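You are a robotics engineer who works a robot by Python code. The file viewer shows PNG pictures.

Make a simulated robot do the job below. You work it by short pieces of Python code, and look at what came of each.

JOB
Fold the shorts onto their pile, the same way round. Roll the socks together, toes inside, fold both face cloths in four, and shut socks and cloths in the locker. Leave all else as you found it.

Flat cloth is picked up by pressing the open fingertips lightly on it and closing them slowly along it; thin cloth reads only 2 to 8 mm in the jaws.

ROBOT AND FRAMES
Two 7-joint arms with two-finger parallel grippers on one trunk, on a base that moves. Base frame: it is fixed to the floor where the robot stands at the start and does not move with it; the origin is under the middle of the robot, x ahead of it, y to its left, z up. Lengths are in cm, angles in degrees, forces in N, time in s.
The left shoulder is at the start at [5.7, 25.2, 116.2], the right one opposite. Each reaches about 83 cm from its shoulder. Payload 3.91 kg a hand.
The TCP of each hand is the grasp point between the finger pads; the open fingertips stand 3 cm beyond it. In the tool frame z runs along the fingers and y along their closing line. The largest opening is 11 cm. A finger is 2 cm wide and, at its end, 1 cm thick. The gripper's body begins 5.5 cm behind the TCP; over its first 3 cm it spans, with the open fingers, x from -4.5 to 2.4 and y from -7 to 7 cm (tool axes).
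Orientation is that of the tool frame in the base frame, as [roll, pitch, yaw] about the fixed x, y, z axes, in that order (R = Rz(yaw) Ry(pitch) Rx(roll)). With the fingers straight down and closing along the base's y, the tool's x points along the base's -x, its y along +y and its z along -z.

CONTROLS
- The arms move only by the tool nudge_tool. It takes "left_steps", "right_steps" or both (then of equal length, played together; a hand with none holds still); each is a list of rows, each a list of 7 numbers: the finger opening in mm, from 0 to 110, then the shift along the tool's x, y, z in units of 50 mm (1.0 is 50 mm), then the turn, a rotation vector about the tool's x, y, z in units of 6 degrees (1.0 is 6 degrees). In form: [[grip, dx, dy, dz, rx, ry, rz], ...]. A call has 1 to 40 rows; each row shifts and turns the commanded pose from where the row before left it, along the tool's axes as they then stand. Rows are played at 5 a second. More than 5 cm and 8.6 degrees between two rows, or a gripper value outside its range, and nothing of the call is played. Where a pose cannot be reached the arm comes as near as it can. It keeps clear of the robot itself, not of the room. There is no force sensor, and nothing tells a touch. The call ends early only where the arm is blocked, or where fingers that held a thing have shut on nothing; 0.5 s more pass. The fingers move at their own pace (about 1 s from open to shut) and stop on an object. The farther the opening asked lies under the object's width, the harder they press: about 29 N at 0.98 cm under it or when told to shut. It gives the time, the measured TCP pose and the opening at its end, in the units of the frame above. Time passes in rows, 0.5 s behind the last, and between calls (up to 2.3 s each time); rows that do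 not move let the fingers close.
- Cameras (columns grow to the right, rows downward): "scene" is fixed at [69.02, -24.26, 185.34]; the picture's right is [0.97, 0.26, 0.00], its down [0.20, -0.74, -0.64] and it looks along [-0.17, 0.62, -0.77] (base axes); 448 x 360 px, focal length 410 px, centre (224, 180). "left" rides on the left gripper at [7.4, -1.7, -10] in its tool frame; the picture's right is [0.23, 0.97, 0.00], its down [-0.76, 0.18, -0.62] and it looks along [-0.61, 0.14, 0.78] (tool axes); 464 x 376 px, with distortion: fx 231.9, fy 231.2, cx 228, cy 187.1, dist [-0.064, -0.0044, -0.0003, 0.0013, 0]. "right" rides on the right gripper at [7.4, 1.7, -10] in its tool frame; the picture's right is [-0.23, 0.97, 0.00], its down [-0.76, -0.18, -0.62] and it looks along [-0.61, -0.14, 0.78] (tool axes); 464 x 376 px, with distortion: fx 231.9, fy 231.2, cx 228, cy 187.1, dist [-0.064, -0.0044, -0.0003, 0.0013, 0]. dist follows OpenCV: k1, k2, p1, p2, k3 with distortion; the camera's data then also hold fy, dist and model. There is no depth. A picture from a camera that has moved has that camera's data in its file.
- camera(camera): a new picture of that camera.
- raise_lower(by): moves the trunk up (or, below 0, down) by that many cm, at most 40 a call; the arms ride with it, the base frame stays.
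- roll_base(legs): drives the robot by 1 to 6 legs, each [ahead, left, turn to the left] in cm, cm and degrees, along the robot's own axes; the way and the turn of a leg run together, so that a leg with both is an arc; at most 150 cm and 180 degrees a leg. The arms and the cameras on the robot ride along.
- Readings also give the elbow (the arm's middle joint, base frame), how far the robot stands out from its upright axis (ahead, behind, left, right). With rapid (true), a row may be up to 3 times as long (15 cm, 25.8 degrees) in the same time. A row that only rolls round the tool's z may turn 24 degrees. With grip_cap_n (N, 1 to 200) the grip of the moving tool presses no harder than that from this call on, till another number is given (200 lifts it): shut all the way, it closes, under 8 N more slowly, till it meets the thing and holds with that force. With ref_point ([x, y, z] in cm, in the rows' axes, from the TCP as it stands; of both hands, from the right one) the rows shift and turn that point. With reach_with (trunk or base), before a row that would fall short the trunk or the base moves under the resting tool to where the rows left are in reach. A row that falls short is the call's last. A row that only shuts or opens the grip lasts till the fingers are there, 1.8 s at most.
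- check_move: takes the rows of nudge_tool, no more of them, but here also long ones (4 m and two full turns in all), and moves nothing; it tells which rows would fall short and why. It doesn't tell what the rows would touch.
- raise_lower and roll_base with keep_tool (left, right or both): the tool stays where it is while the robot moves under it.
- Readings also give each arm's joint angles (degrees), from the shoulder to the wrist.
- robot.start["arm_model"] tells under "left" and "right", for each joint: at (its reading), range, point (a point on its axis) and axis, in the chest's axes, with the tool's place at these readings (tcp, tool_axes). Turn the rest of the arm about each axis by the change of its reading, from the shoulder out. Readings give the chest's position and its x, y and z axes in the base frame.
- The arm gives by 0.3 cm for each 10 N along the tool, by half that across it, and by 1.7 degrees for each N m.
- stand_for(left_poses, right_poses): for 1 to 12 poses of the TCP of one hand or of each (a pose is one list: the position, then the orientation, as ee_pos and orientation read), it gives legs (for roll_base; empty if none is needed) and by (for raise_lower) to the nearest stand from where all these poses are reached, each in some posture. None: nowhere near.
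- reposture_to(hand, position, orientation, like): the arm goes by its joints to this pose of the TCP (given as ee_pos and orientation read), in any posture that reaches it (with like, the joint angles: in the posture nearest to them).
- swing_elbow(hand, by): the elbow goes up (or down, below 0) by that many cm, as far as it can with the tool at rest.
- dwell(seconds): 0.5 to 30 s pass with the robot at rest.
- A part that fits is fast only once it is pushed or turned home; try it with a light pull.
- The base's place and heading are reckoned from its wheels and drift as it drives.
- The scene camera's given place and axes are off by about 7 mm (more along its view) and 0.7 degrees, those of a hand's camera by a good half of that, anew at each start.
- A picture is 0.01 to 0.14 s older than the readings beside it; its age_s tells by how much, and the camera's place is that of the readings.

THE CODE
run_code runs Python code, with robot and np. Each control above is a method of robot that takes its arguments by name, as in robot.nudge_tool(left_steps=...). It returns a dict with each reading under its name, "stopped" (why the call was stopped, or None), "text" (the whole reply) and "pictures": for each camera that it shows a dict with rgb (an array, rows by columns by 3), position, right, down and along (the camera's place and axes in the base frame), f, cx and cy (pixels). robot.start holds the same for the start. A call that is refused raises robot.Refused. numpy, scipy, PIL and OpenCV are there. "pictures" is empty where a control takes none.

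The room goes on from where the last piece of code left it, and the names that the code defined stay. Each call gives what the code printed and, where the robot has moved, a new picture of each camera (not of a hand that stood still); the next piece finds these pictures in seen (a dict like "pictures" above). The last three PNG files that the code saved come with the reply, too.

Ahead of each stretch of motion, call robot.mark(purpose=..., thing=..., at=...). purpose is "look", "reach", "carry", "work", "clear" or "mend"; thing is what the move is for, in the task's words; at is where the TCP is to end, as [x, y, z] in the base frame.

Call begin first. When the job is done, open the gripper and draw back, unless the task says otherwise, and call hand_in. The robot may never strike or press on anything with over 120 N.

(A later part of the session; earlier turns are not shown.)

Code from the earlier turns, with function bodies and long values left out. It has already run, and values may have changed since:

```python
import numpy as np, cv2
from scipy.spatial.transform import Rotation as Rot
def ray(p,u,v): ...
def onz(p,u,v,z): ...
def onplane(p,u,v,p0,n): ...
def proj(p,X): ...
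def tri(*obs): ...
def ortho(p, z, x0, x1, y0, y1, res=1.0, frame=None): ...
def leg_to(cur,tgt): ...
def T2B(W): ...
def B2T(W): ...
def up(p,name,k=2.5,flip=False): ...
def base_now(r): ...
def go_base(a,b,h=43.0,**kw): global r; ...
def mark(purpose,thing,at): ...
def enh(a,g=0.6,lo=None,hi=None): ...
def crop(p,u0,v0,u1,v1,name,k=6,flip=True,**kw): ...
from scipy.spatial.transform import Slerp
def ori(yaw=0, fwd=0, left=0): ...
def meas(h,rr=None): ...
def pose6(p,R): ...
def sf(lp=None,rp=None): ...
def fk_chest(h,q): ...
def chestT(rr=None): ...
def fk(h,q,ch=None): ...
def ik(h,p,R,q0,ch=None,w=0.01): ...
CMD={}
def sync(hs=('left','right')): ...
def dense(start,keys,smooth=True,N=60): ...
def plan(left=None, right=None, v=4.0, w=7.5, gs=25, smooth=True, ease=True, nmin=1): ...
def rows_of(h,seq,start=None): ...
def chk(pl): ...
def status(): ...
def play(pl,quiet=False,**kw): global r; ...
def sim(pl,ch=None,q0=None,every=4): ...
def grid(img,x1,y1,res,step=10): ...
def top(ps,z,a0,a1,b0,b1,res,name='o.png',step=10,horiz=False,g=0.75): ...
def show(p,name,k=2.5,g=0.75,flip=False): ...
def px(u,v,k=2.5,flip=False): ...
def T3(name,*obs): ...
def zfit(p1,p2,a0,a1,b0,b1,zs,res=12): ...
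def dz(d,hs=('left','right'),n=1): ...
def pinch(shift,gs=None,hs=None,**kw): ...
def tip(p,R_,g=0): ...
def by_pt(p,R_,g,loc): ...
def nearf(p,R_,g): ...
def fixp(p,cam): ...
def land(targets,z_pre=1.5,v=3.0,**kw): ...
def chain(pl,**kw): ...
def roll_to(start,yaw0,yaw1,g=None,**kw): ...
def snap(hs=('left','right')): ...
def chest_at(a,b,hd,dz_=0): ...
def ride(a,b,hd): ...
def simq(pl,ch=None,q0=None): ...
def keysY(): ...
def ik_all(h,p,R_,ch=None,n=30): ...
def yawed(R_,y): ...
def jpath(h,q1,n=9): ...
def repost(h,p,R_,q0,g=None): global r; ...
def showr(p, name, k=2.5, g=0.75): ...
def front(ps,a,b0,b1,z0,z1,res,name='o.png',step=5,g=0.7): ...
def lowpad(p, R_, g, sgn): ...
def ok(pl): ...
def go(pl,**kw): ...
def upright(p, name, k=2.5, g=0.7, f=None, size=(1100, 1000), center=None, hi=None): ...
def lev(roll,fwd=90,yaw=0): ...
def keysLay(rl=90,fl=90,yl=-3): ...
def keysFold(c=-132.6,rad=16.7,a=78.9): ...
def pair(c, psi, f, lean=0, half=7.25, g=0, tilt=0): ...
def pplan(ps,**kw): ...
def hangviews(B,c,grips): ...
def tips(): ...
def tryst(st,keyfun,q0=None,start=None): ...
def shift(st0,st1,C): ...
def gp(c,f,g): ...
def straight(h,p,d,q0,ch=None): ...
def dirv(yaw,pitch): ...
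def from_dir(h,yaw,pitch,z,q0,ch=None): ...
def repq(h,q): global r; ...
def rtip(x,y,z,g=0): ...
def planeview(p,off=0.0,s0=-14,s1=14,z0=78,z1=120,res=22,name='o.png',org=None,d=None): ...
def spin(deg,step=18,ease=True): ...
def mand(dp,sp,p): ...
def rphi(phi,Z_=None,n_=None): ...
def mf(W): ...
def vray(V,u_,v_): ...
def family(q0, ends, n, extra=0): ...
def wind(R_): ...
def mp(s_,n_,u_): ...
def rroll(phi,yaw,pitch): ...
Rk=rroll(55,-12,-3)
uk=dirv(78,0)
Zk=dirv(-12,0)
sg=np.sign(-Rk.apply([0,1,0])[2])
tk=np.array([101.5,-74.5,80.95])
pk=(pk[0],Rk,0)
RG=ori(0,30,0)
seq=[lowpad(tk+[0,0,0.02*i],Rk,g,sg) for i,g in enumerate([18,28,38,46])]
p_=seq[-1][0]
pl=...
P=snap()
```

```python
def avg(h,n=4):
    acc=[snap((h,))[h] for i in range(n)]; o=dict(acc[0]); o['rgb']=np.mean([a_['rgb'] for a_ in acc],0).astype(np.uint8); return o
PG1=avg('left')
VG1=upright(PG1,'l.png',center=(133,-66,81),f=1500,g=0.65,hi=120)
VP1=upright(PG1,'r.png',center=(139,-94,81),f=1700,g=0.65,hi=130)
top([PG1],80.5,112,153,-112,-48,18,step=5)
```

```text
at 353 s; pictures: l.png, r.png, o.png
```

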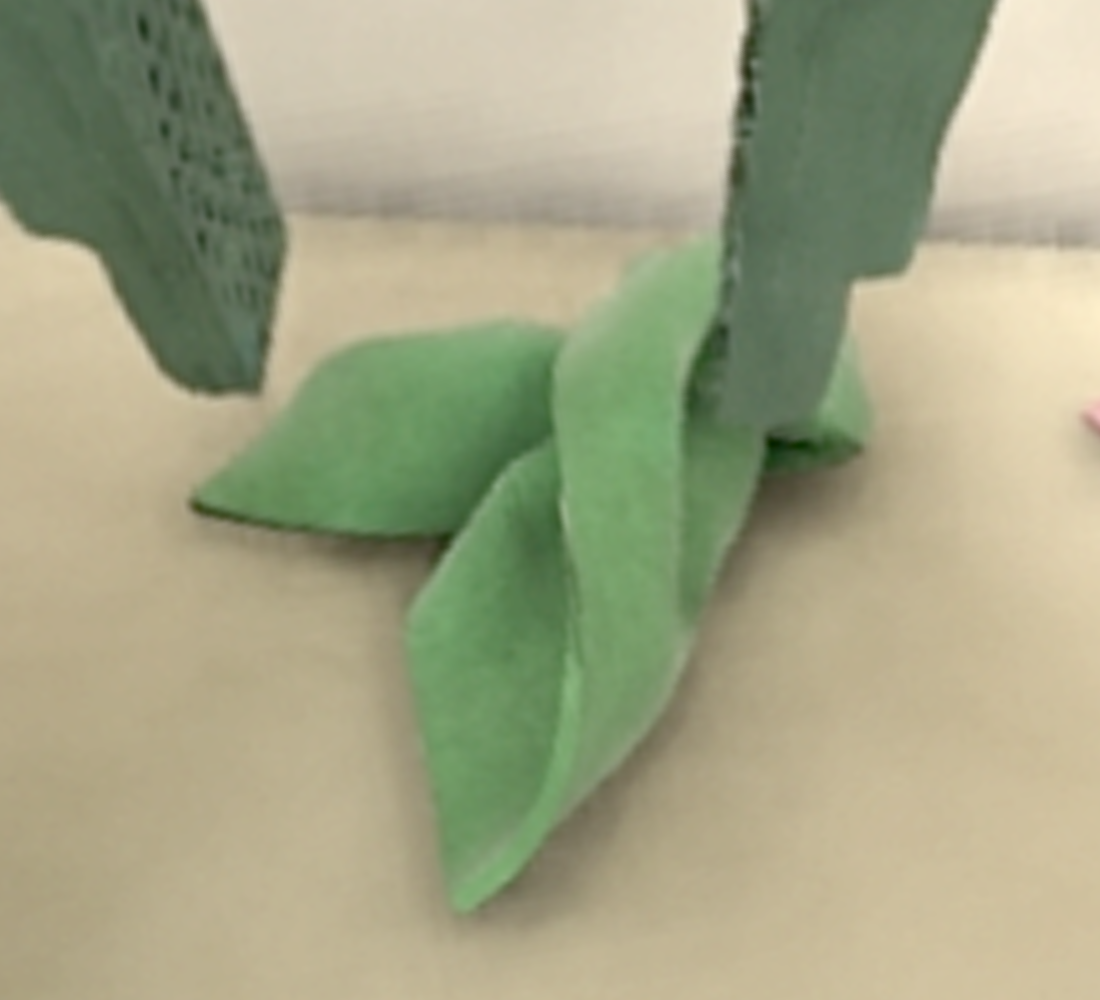

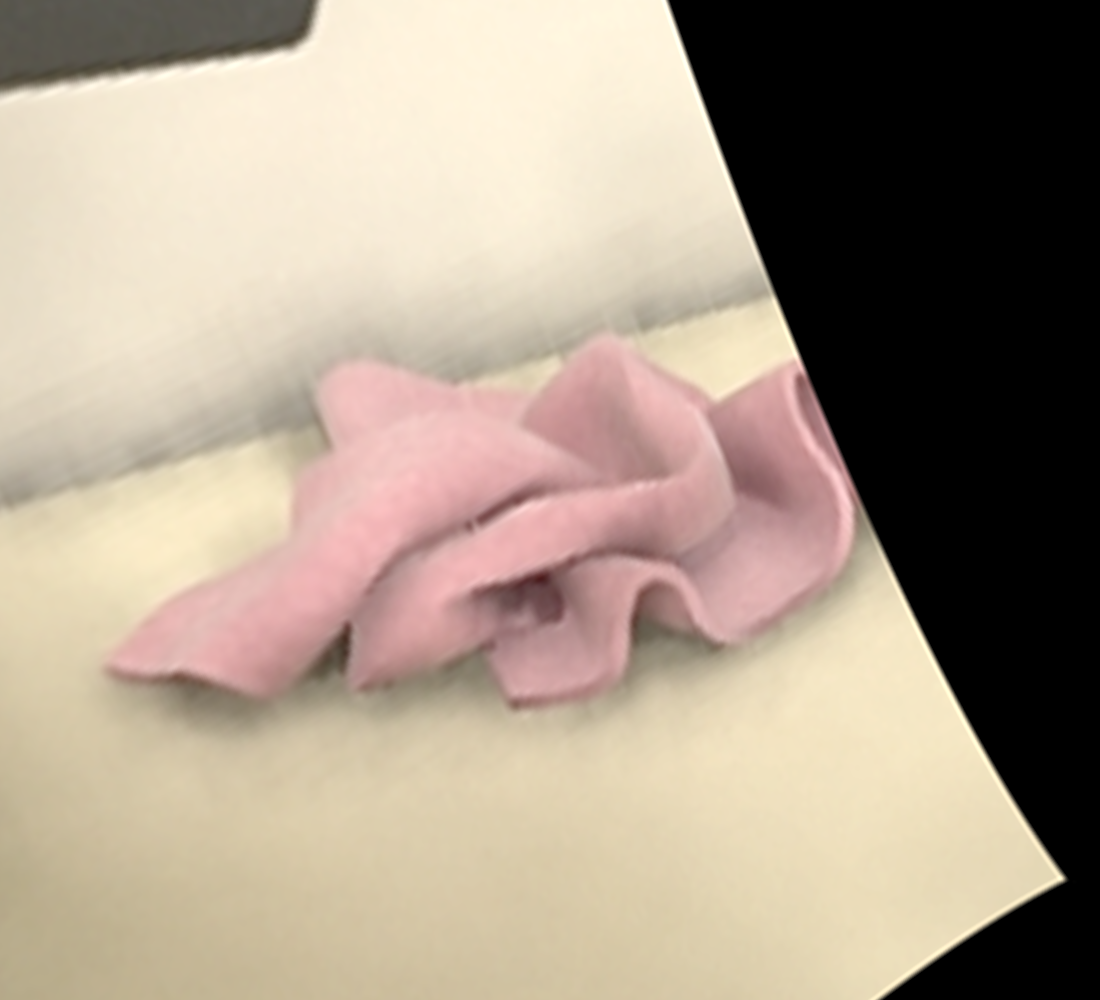

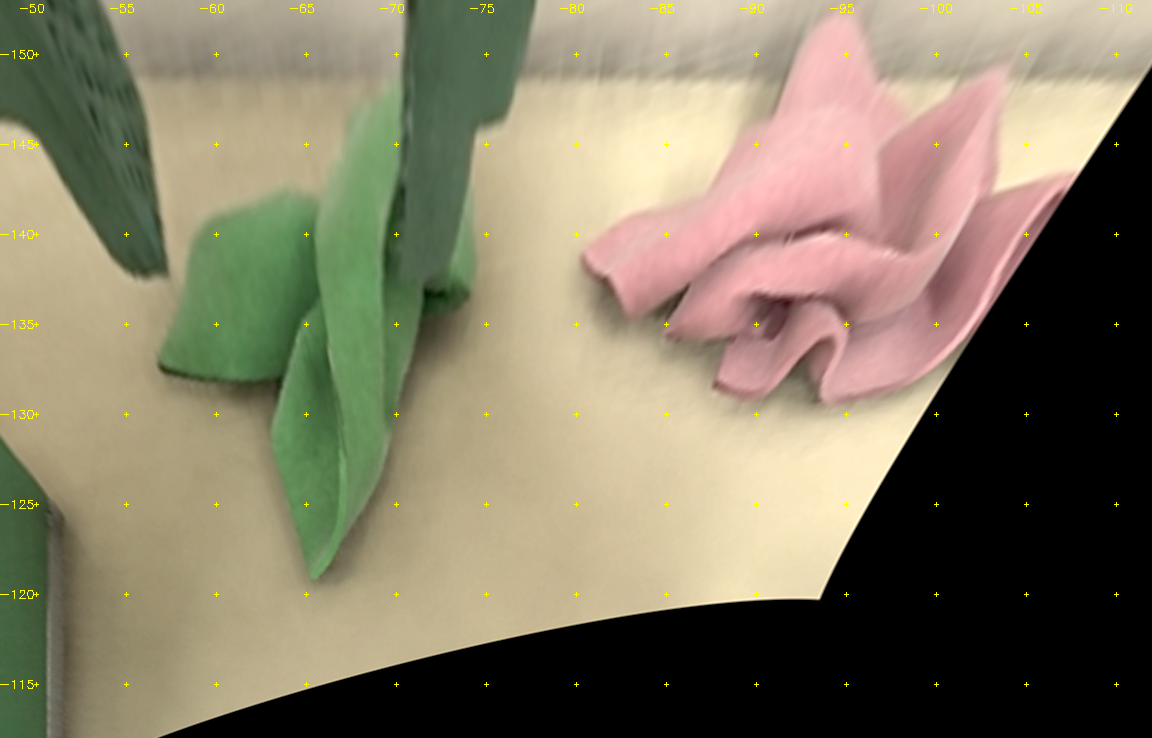

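```python
RA=ori(-5,30,-2.5)
tA=np.array([123.0,-65.9,80.55])
pl=plan(left=[tip(tA+[-1,0,5],RA,55),tip(tA,RA,55)]); chk(pl); sim(pl,every=2)
pl2=chain(pl,left=[((120,-68,100),ori(-10,30,0),0),((116,-80,118),ori(-40,30,-10),0),((110,-100,124),ori(-70,25,-20),0)]); print(simq({'left':pl2['left']}))
qLn=np.array([94,60,-75,110,67,-75,40.]); qRn=np.array([103,5,-90,80,80,-85,-70.])
for base in [(52.9,-107.7,8.3),(42,-112,20),(45,-112,25),(40,-118,25),(42,-122,10)]:
    ch=chest_at(*base); print(base)
    for b_ in(-108,-122):
        for z_ in(83.5,112):
            a1=ik('left',np.array([77,b_,z_]),ori(0,8,0),qLn,ch); a2=ik('right',np.array([104,b_,z_]),ori(180,0,0),qRn,ch)
            print('  ',b_,z_,np.round(a1[0]),round(a1[1],1),np.round(a2[0]),round(a2[1],1))
    for h,ro,q0_ in(('right',90,[20,35,-65,115,-85,-55,5]),('left',-90,[20,35,-65,115,-85,-55,5])):
        a3=ik(h,np.array([76,-115,80.]),lev(ro,90,0),np.array(q0_,float),ch); print('   level',h,np.round(a3[0]),round(a3[1],1),fk(h,a3[0],ch)[2][[3,5]].round(0).tolist())
```

```text
6 rows: every row is in reach
left 0 [116.01 -66.72  97.61] [115.  45. -94.  77.  78. -59.  27.] e 0.0 0.0 elb [ 77.22 -57.06 116.15]
left 2 [119.33 -65.91  91.55] [108.  38. -94.  62.  81. -52.  16.] e 0.0 0.0 elb [ 79.83 -59.92 112.92]
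left 4 [121.24 -65.78  84.87] [101.  30. -92.  47.  85. -46.   5.] e 0.0 0.0 elb [ 81.89 -63.57 109.08]
left 5 [121.5  -65.78  83.15] [ 99.  28. -92.  42.  86. -44.   2.] e 0.0 0.0 elb [ 82.31 -64.65 108.06]
{'left': (array([0., 0.]), 4, array([136.,  16., -81.,  76.,  98., -79., -14.]), array([ 34.,  39.,  53.,  40.,  66.,  36., 145.]))}
(52.9, -107.7, 8.3)
   -108 83.5 [  74.    4.  -91.  124.   45. -110.  103.] 0.0 [ 101.   22.  -95.   89.   78.  -80. -103.] 0.0
   -108 112 [136.   2. -75. 124. 110. -94. 116.] 0.0 [ 122.   20.  -75.   88.   97. -107. -102.] 0.0
   -122 83.5 [  75.  -19.  -94.   98.   46. -106.  104.] 0.0 [ 101.   44.  -96.  102.   77.  -77. -111.] 0.0
   -122 112 [139. -21. -77.  97. 106. -93. 112.] 0.0 [ 121.   42.  -73.  101.   99. -110. -110.] 0.0
   level right [   3.   25.  -70.  113. -104.  -82.    7.] 0.0 [[53.0, -145.0, 87.0], [57.0, -115.0, 80.0]]
   level left [  11.    0.  -80.   91. -104.  -72.    1.] 0.0 [[48.0, -86.0, 84.0], [57.0, -115.0, 80.0]]
(42, -112, 20)
   -108 83.5 [ 85.   2. -89. 105.  54. -95.  80.] 0.0 [ 101.   25.  -91.   69.   81.  -79. -115.] 0.0
   -108 112 [ 126.   -1.  -74.  104.   97. -102.   86.] 0.0 [ 124.   24.  -79.   68.   92. -107. -115.] 0.0
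   -122 83.5 [ 82. -21. -90.  83.  50. -95.  81.] 0.2 [ 100.   47.  -92.   85.   81.  -77. -120.] 0.0
   -122 112 [144. -21. -86.  83. 110. -85.  84.] 0.2 [ 122.   45.  -77.   84.   94. -110. -120.] 0.0
   level right [  9.  21. -59. 112. -93. -82.   4.] 0.0 [[53.0, -145.0, 85.0], [57.0, -115.0, 80.0]]
   level left [ 23.  -1. -76.  90. -91. -56.  -0.] 0.0 [[40.0, -90.0, 83.0], [57.0, -115.0, 80.0]]
(45, -112, 25)
   -108 83.5 [ 84.  -1. -91. 107.  53. -97.  80.] 0.0 [ 100.   36.  -93.   85.   80.  -78. -105.] 0.0
   -108 112 [ 127.   -4.  -74.  106.   98. -101.   87.] 0.0 [ 123.   35.  -77.   84.   95. -108. -105.] 0.0
   -122 83.5 [ 75. -21. -90.  89.  44. -98.  79.] 1.1 [  99.   58.  -93.   98.   80.  -75. -113.] 0.0
   -122 112 [154. -21. -89.  89. 119. -75.  83.] 1.1 [ 121.   56.  -74.   97.   97. -111. -112.] 0.0
   level right [  4.  21. -60. 113. -98. -88.   5.] 0.0 [[56.0, -145.0, 86.0], [57.0, -115.0, 80.0]]
   level left [ 20.   0. -79.  91. -94. -54.  -0.] 0.0 [[39.0, -90.0, 83.0], [57.0, -115.0, 80.0]]
(40, -118, 25)
   -108 83.5 [ 88.   6. -89. 102.  56. -92.  70.] 0.0 [ 101.   21.  -90.   60.   82.  -79. -116.] 0.0
   -108 112 [ 124.    3.  -73.  102.   95. -102.   75.] 0.0 [ 124.   21.  -80.   58.   91. -106. -116.] 0.0
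   -122 83.5 [ 86. -17. -91.  85.  54. -93.  76.] 0.0 [ 100.   45.  -91.   81.   82.  -77. -118.] 0.0
   -122 112 [ 125.  -20.  -72.   84.   91. -103.   80.] 0.0 [ 123.   43.  -77.   80.   93. -109. -117.] 0.0
   level right [ 13.  14. -57. 107. -93. -84.   1.] 0.0 [[54.0, -145.0, 84.0], [57.0, -115.0, 80.0]]
   level left [ 27.   5. -74.  94. -86. -49.  -0.] 0.0 [[37.0, -92.0, 83.0], [57.0, -115.0, 80.0]]
(42, -122, 10)
   -108 83.5 [ 84.  29. -85. 123.  54. -94.  80.] 0.0 [ 101.  -19.  -89.   14.   81.  -77. -137.] 0.8
   -108 112 [ 126.   28.  -73.  122.  102. -102.   86.] 0.0 [ 128.  -19.  -81.   13.   88. -101. -137.] 0.9
   -122 83.5 [ 84.   5. -88. 108.  53. -98.  89.] 0.0 [ 101.   14.  -91.   59.   81.  -79. -124.] 0.0
   -122 112 [ 127.    3.  -75.  107.   99. -102.   96.] 0.0 [ 124.   13.  -79.   57.   91. -106. -124.] 0.0
   level right [ 18.   2. -66.  95. -94. -76.  -0.] 0.0 [[50.0, -145.0, 83.0], [57.0, -115.0, 80.0]]
   level left [ 21.  18. -68. 107. -87. -59.   1.] 0.0 [[41.0, -89.0, 84.0], [57.0, -115.0, 80.0]]
at 353 s; pictures: scene
```

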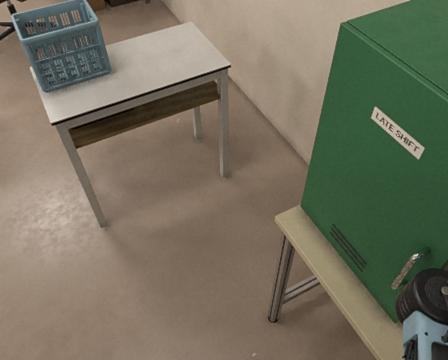

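```python
RV=lev(0,85,68)
Rm_=Slerp([0,1],Rot.concatenate([CMD['right'][1],RV]))
pl=plan(left=[tip(tA+[-2.5,0,9],RA,55),tip(tA+[-0.8,0,2.5],RA,55)],right=[((108,-102,99),Rm_(0.45),60),((102,-123,100),RV,60)],w=8,v=3.5)
sim({'right':pl['right']},every=3)
mark('reach','face cloths',tip(tA,RA)[0])
go(pl)
P=snap(); show(P['right'],'r.png',flip=True); show(P['left'],'l.png',flip=True); top([P['left']],80.5,112,140,-80,-52,25,step=2)
```

```text
right 0 [107.41 -83.51  93.29] [ 98.  -2. -77.  64.  75. -58. -95.] e 0.0 0.0 elb [  93.18 -122.99  107.34]
right 3 [107.93 -92.74  96.99] [ 92.  17. -68.  84.  81. -56. -82.] e 0.0 0.0 elb [  93.5  -134.17  104.8 ]
right 6 [ 108.   -102.32   99.03] [ 83.  33. -59.  97.  91. -50. -74.] e 0.0 0.0 elb [  89.95 -143.92  102.15]
right 9 [ 106.74 -110.57   99.61] [ 70.  47. -49. 107. 103. -40. -68.] e 0.0 0.0 elb [  84.06 -151.53  100.48]
right 12 [ 103.81 -118.85   99.95] [ 50.  60. -35. 117. 121. -28. -68.] e 0.0 0.0 elb [  76.02 -158.11  101.  ]
right 14 [ 102. -123.  100.] [ 32.  65. -21. 121. 134. -24. -72.] e 0.0 0.0 elb [  71.25 -160.38  101.52]
left at [120.44 -65.78  85.53] err [-0.26 -0.01 -0.12] rot err 0.6 open 5.38 q [102.1, 32.7, -93.5, 51.4, 83.8, -46.0, 8.7] elb [ 81.28 -62.4  109.7 ]
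right at [ 102.02 -123.    100.03] err [ 0.02 -0.    0.03] rot err 0.4 open 6.1 q [33.4, 66.3, -23.2, 121.1, 136.4, -22.8, -74.0] elb [  71.49 -160.75  102.29]
t 356.1 chest [  56.72 -107.09  117.01] stopped None {"left joints allow a turn about the tool's z of": [180.0, -160.0], "right joints allow a turn about the tool's z of": [270.0, -120.0]}
at 356 s; pictures: scene, right, left, r.png, l.png, o.png
```

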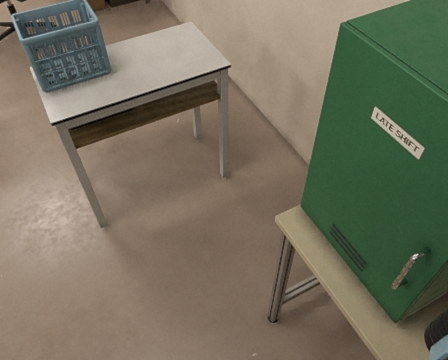

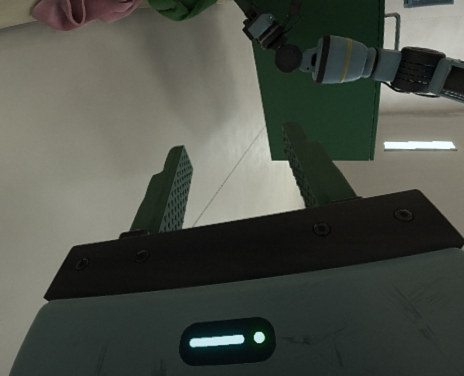

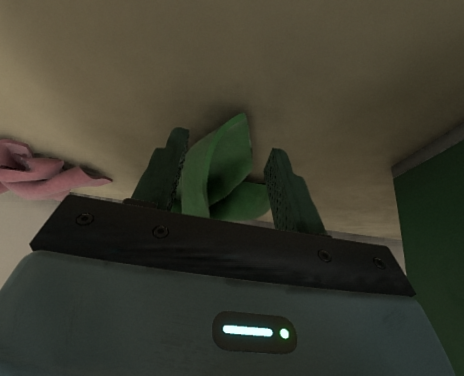

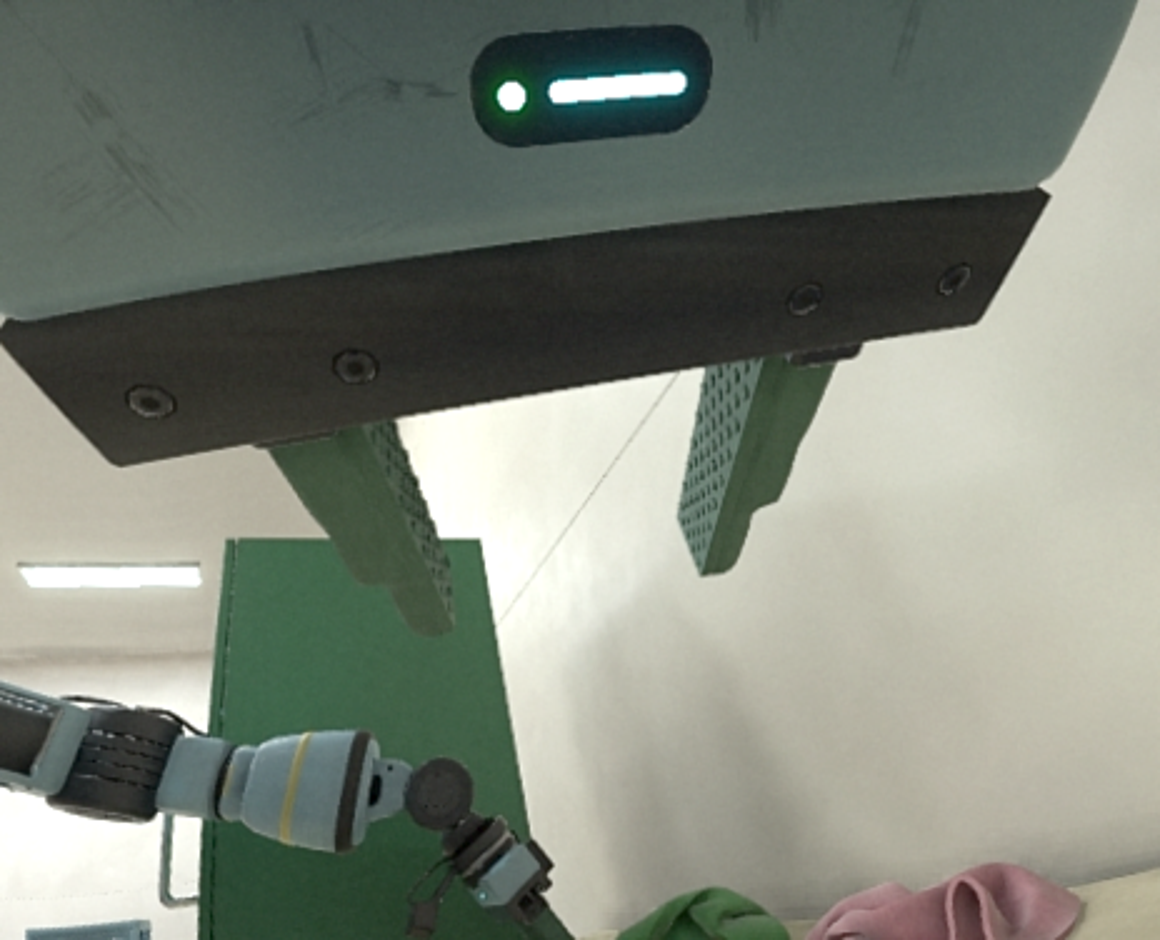

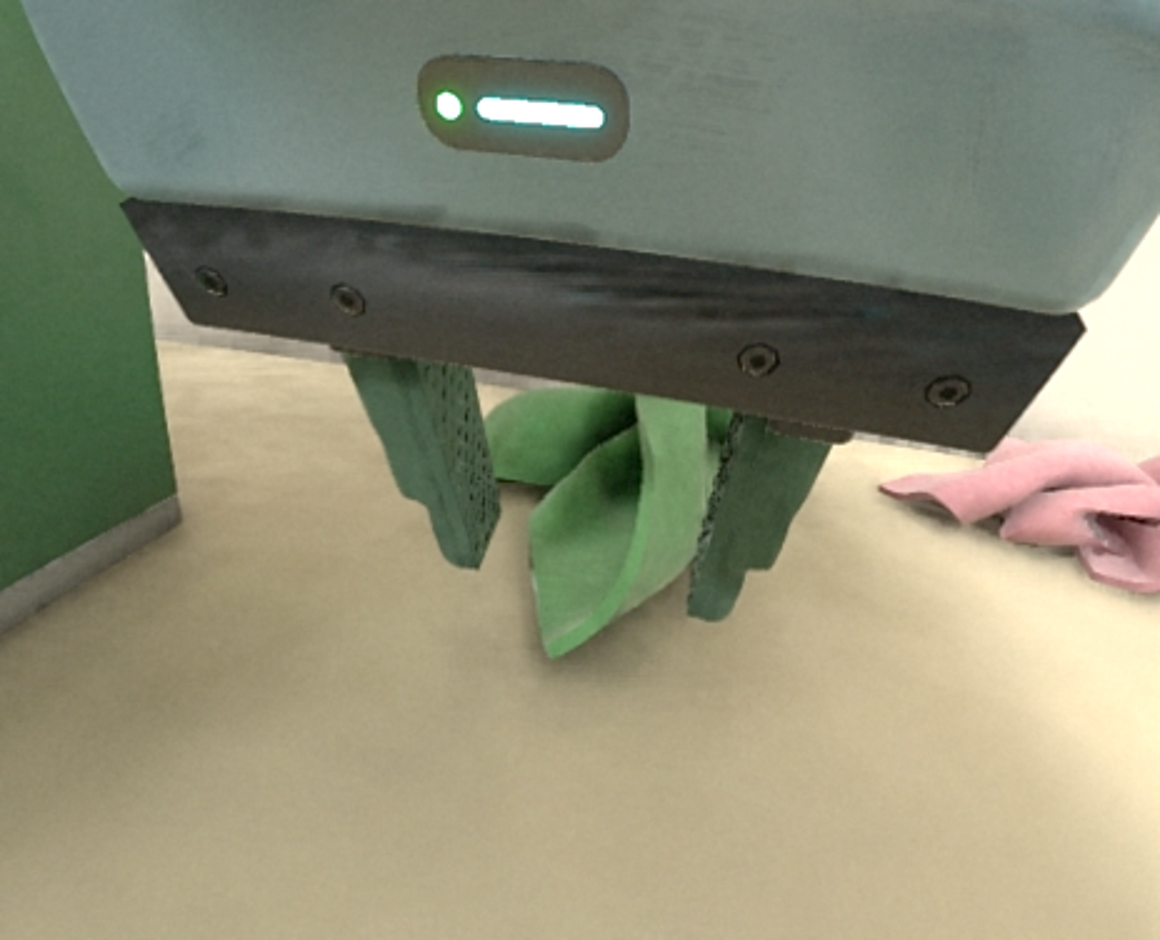

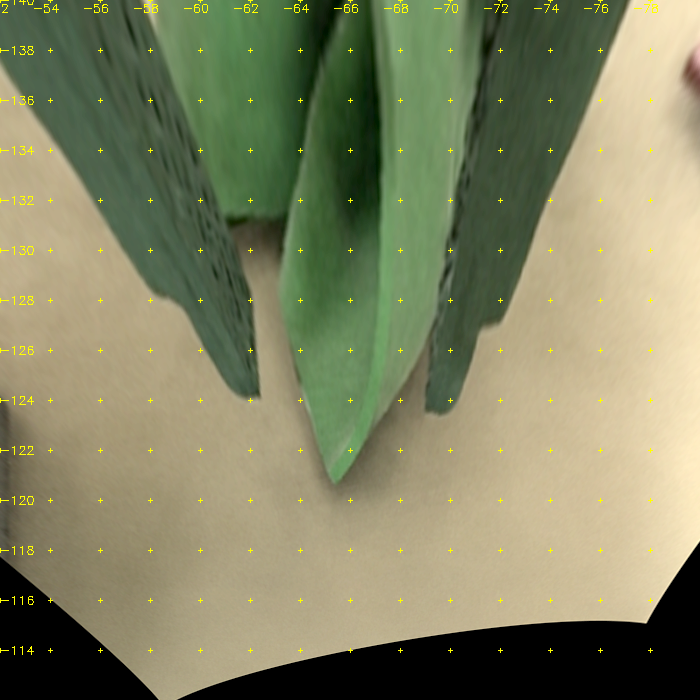

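```python
tA=np.array([123.1,-65.9,80.65])
pl={'left':[tip(tA+[-0.3,0,1.0],RA,52),tip(tA+[0,0,0.2],RA,46)]+[tip(tA+[0.02*i,0,0],RA,g) for i,g in enumerate([38,28,18,9,0,0])]}
go(pl)
mark('carry','face cloths',(110,-100,124))
pA=CMD['left'][0]
pl=plan(left=[(pA+[0,0,4],RA,0),((122,-68,100),ori(-10,30,0),0),((118,-80,118),ori(-40,30,-10),0),((111,-99,126),ori(-70,22,-18),0)],v=3.2)
go(pl)
P=snap(); V=upright(P['right'],'r.png',center=(111,-100,104),f=560,g=0.6); show(P['left'],'l.png',flip=True)
```

```text
left at [121.41 -65.76  83.21] err [-0.29  0.02 -0.04] rot err 0.6 open 0.31 q [99.2, 28.3, -91.5, 42.7, 85.9, -44.6, 2.8] elb [ 82.27 -64.55 108.11]
right at [ 102.03 -122.96  100.04] err [0.03 0.04 0.04] rot err 0.3 open 6.1 q [33.6, 66.2, -23.3, 121.0, 136.3, -22.9, -74.0] elb [  71.55 -160.65  102.31]
t 358.8 chest [  56.72 -107.09  117.01] stopped None {"left joints allow a turn about the tool's z of": [170.0, -170.0]}
left at [111.07 -99.   125.98] err [ 0.07  0.   -0.02] rot err 0.4 open 0.31 q [138.7, 12.2, -80.9, 65.6, 101.9, -84.2, -20.1] elb [ 83.99 -73.42 130.28]
right at [ 102.03 -122.94  100.05] err [0.03 0.06 0.05] rot err 0.4 open 6.1 q [33.6, 66.2, -23.3, 121.1, 136.3, -22.9, -74.0] elb [  71.55 -160.65  102.31]
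t 363.6 chest [  56.73 -107.07  117.  ] stopped None {"left joints allow a turn about the tool's z of": [150.0, -210.0]}
at 365 s; pictures: scene, left, r.png, l.png
```

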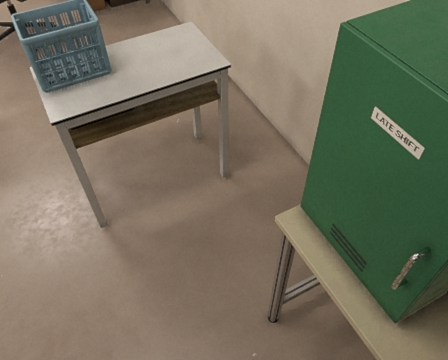

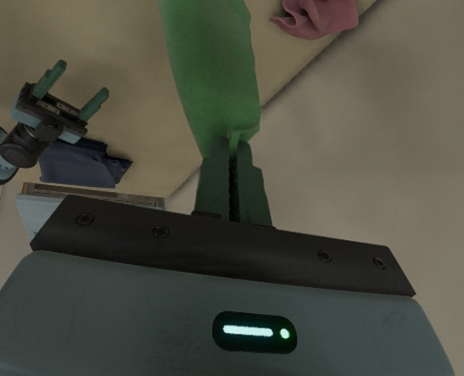

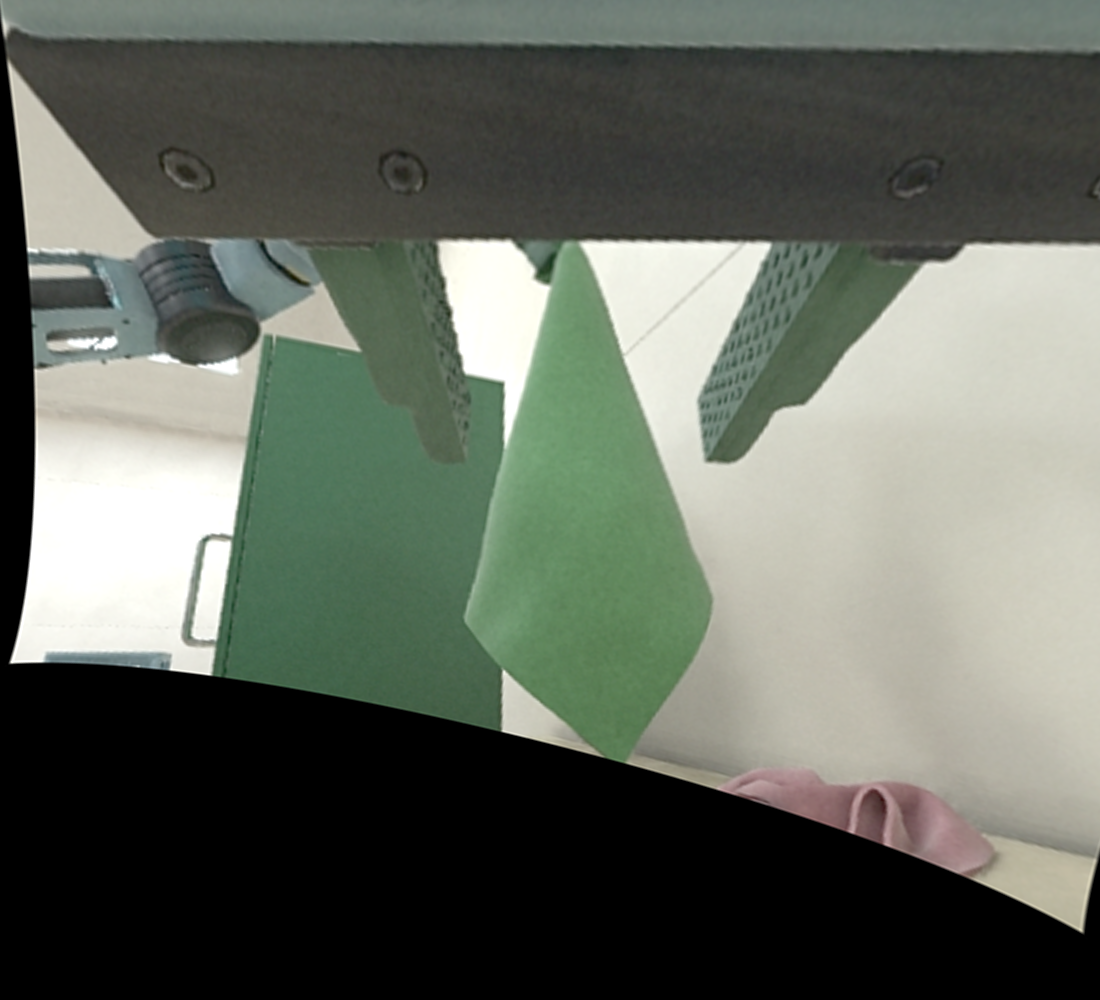

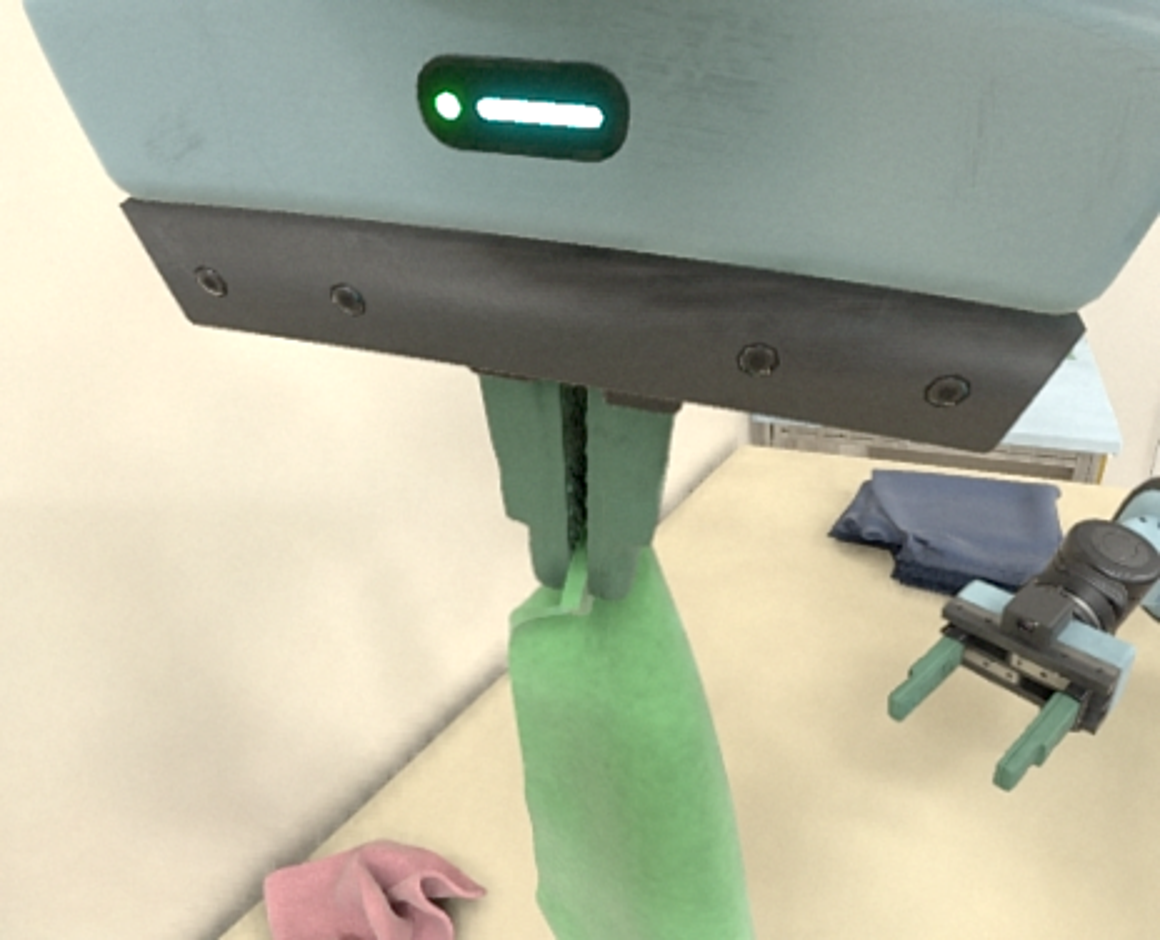

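```python
PA=snap(('right',))['right']
pl=plan(left=[((108,-99,126),ori(10,22,-8),0)],w=6)
print(simq(pl)); go(pl)
P=snap(); V=upright(P['right'],'r.png',center=(109,-100,104),f=560,g=0.6); show(P['left'],'l.png',flip=True)
```

```text
{'left': (array([0., 0.]), 1, array([145.,  12., -88.,  72., 104., -87.,  64.]), array([ 25.,  35.,  59.,  64.,  60.,  28., 108.]))}
left at [108.08 -99.   125.97] err [ 0.08  0.   -0.03] rot err 0.3 open 0.31 q [145.3, 11.8, -88.5, 71.4, 103.7, -87.2, 64.2] elb [ 82.39 -73.96 133.4 ]
right at [ 102.03 -122.97  100.06] err [0.03 0.03 0.06] rot err 0.4 open 6.1 q [33.5, 66.1, -23.3, 120.9, 136.3, -22.9, -74.1] elb [  71.55 -160.65  102.31]
t 372.3 chest [  56.68 -107.07  117.07] stopped None {"left joints allow a turn about the tool's z of": [230.0, -110.0]}
at 374 s; pictures: scene, left, r.png, l.png
```

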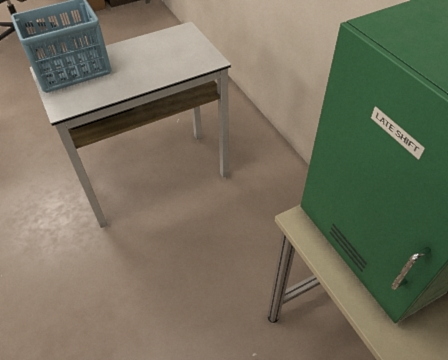

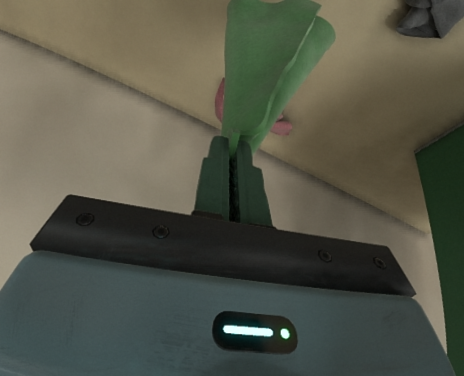

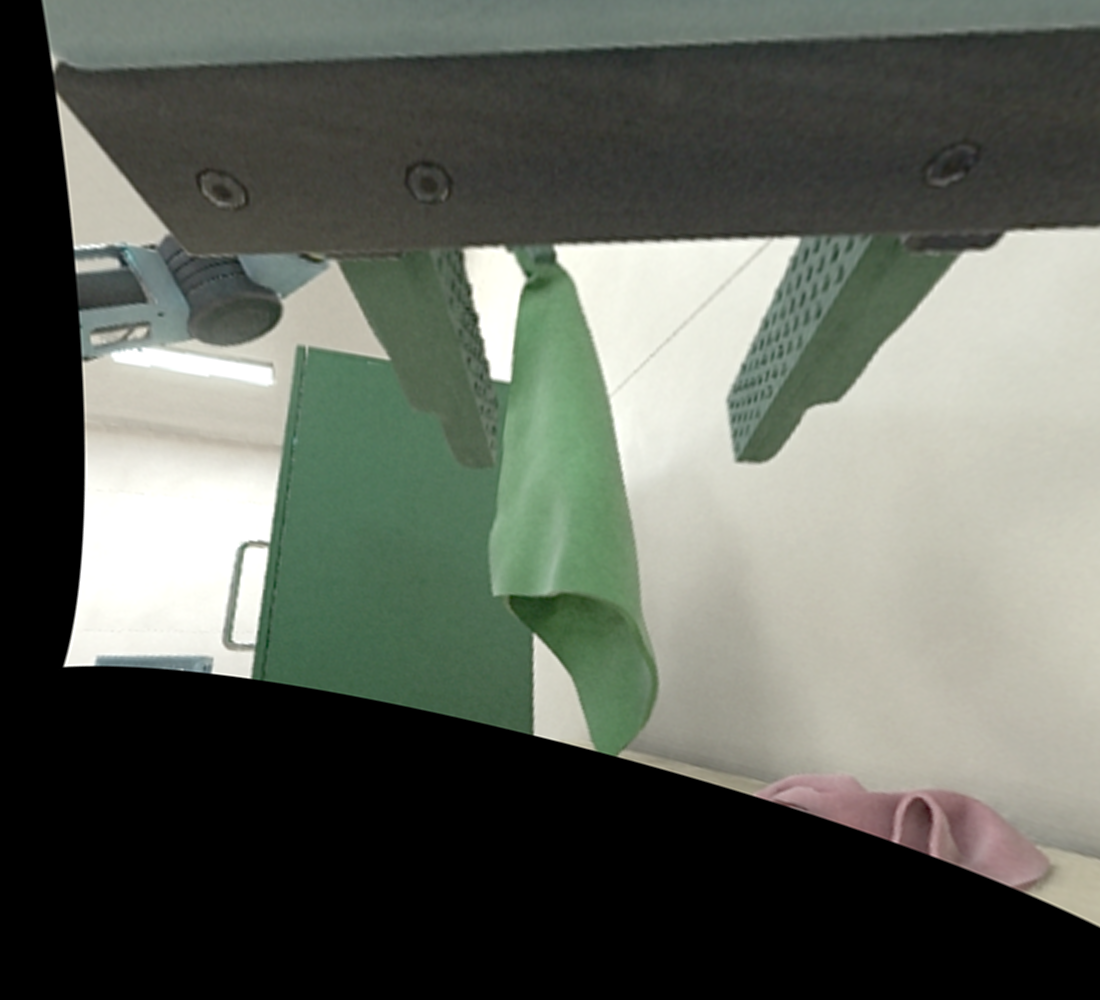

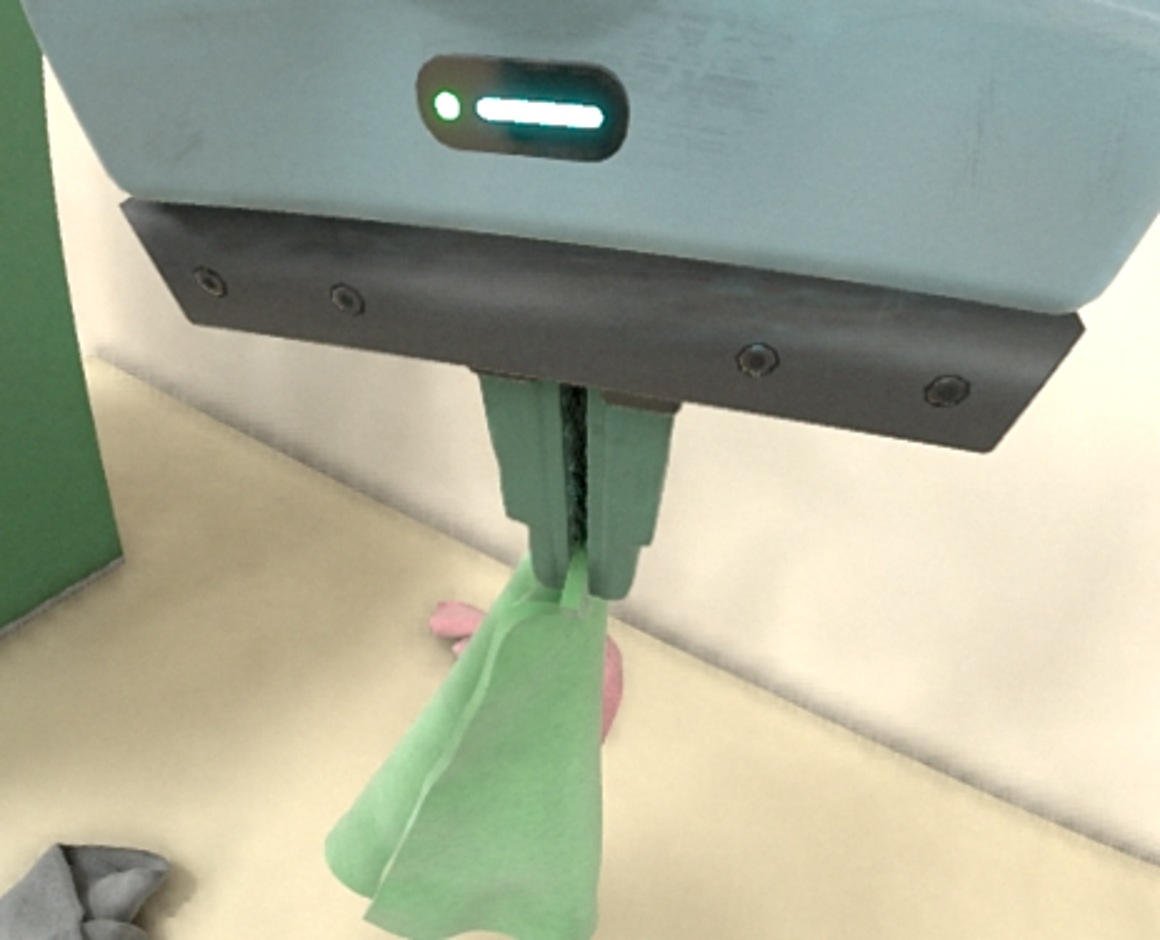

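```python
PL_=avg('left'); PR_=avg('right')
VR=upright(PR_,'r.png',center=(108,-99,100),f=1300,g=0.6)
VL=upright(PL_,'l.png',center=(108,-97,104),f=1100,g=0.7,hi=130)
def tri2(*obs):
    A_=np.zeros((3,3)); b_=np.zeros(3); rays=[vray(V_,*uv) for V_,uv in obs]
    for o_,d_ in rays: M_=np.eye(3)-np.outer(d_,d_); A_+=M_; b_+=M_@o_
    X_=np.linalg.solve(A_,b_); return B2T(X_),[round(float(np.linalg.norm(np.cross(X_-o_,d_))),2) for o_,d_ in rays]
print(B2T(PL_['position']),B2T(PR_['position']))
```

```text
[  97.73 -100.81  133.01] [  96.83 -132.54   93.76]
at 376 s; pictures: r.png, l.png
```

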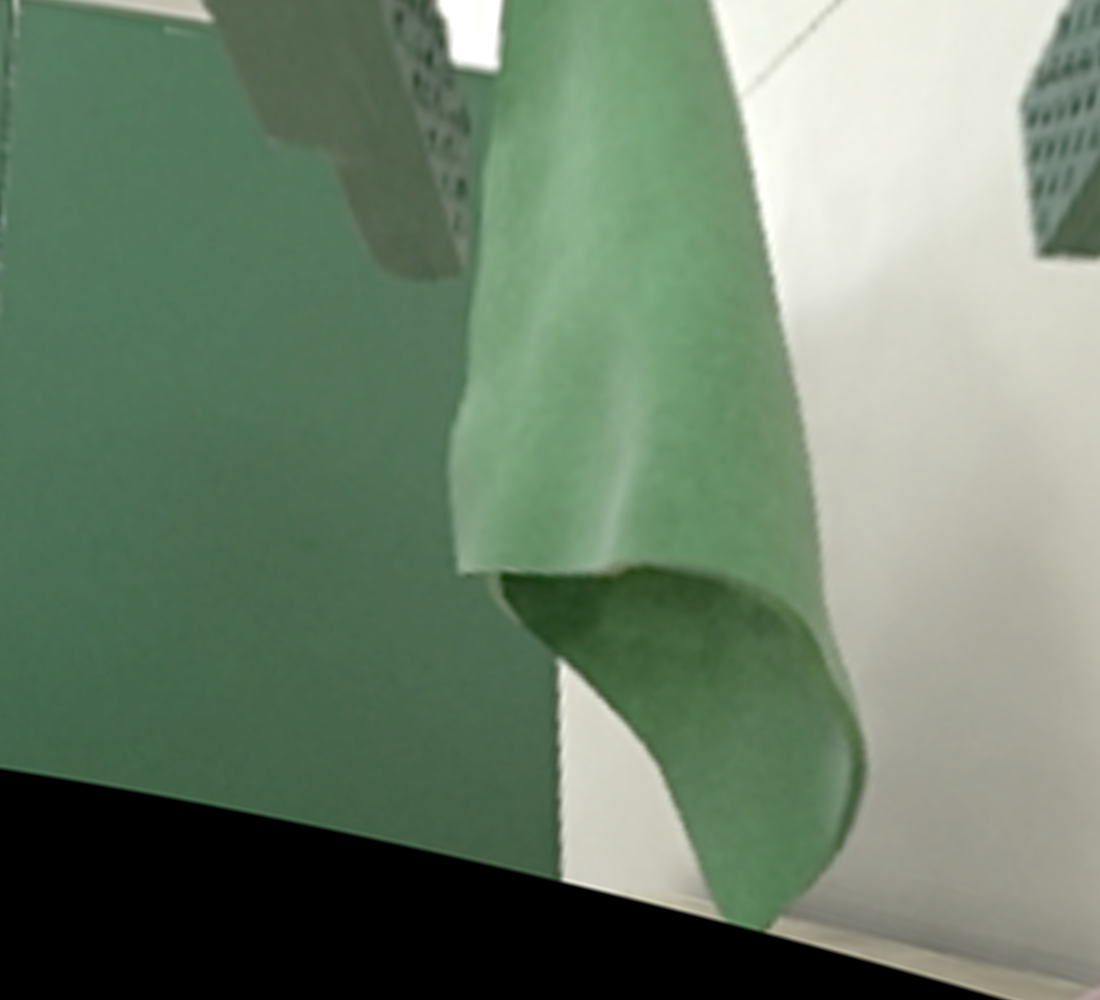

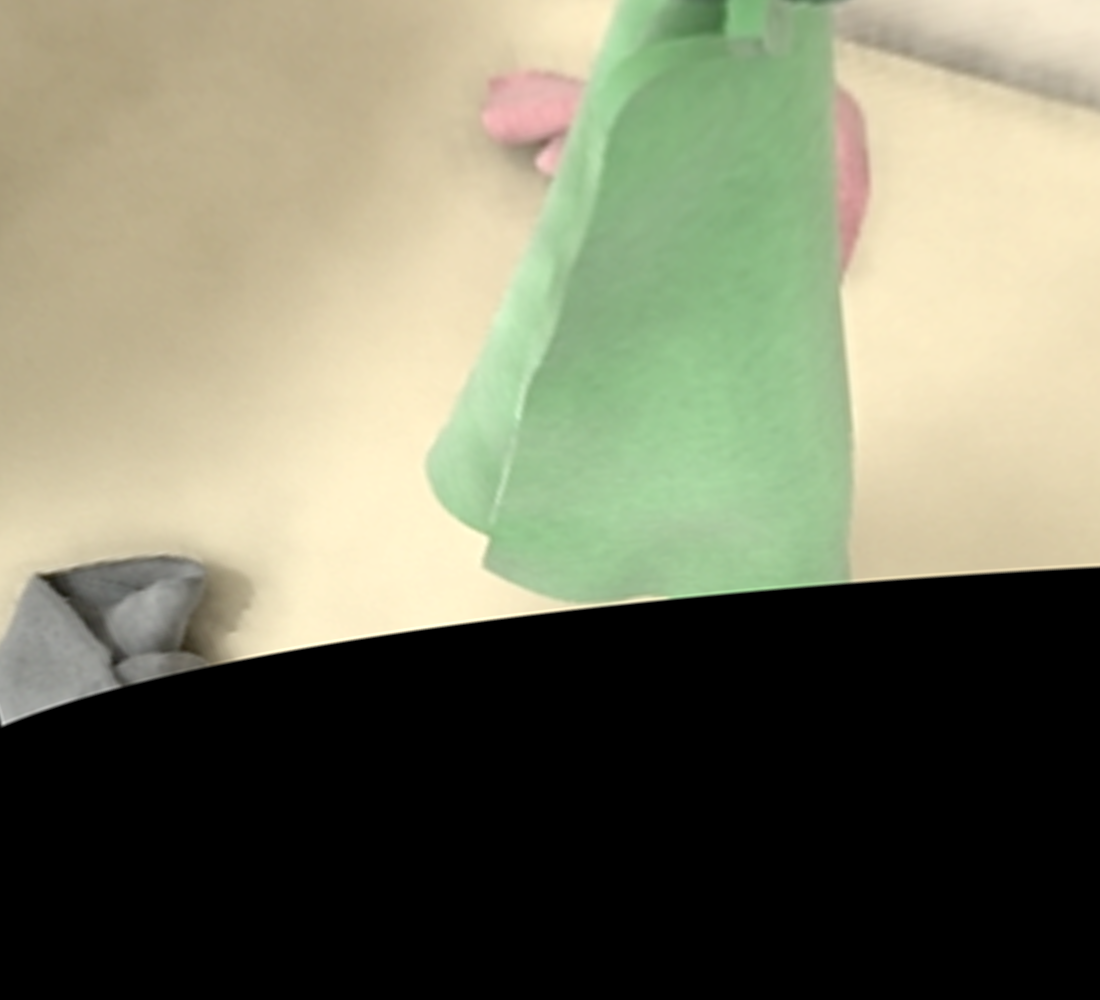

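```python
cB,e_=tri2((VR,(458,573)),(VL,(484,566))); print(cB,e_, 'edge',np.linalg.norm(cB-(CMD['left'][0]+CMD['left'][1].apply([0.8,0,3]))))
for uv in [(575,600),(640,597)]:
    best=min((tri2((VR,(u_,v_)),(VL,uv))[1][0],u_,tuple(tri2((VR,(u_,v_)),(VL,uv))[0].round(1))) for u_,v_ in [(480,573),(500,573),(520,574),(540,574),(560,574),(580,573),(600,570),(620,567),(640,565),(660,565),(680,568)])
    print(best)
print(tri2((VR,(497,578)),(VL,(490,535))))
print(tri2((VR,(530,630)),(VL,(428,470))),tri2((VR,(600,700)),(VL,(428,470))))
```

```text
[106.74 -94.97  98.44] [0.3, 0.3] edge 25.01013270314131
(0.13, 520, (np.float64(107.2), np.float64(-98.2), np.float64(98.0)))
(0.06, 560, (np.float64(108.0), np.float64(-100.2), np.float64(97.8)))
(array([107.93, -94.76,  98.34]), [0.21, 0.21])
(array([109.9 , -91.61,  97.02]), [0.13, 0.13]) (array([111.59, -91.23,  94.56]), [0.73, 0.73])
at 376 s; pictures: none, as the robot has not moved
```

```python
pl=plan(left=[((108,-99,126),ori(y_,22,-8),0) for y_ in(-56,-123,-190)],w=8.5,smooth=False)
print(len(pl['left']),simq(pl)); go(pl)
PL_=avg('left'); PR_=avg('right')
VR=upright(PR_,'r.png',center=(110,-102,100),f=1300,g=0.6)
show(PL_,'l.png')
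```

```text
25 {'left': (array([0., 0.]), 23, array([ 140.,   11.,  -80.,   72.,   97.,  -93., -135.]), array([25., 34., 59., 70., 60., 22., 37.]))}
left at [108.06 -99.05 125.96] err [ 0.06 -0.05 -0.04] rot err 0.2 open 0.31 q [139.9, 11.3, -79.7, 71.4, 96.4, -92.6, -134.8] elb [ 83.75 -73.98 131.19]
right at [ 102.02 -122.97  100.05] err [0.02 0.03 0.05] rot err 0.4 open 6.1 q [33.5, 66.1, -23.4, 120.9, 136.3, -22.9, -74.1] elb [  71.55 -160.65  102.31]
t 381.2 chest [  56.68 -107.09  117.09] stopped None {"left joints allow a turn about the tool's z of": [30.0, -310.0]}
at 386 s; pictures: scene, left, r.png, l.png
```

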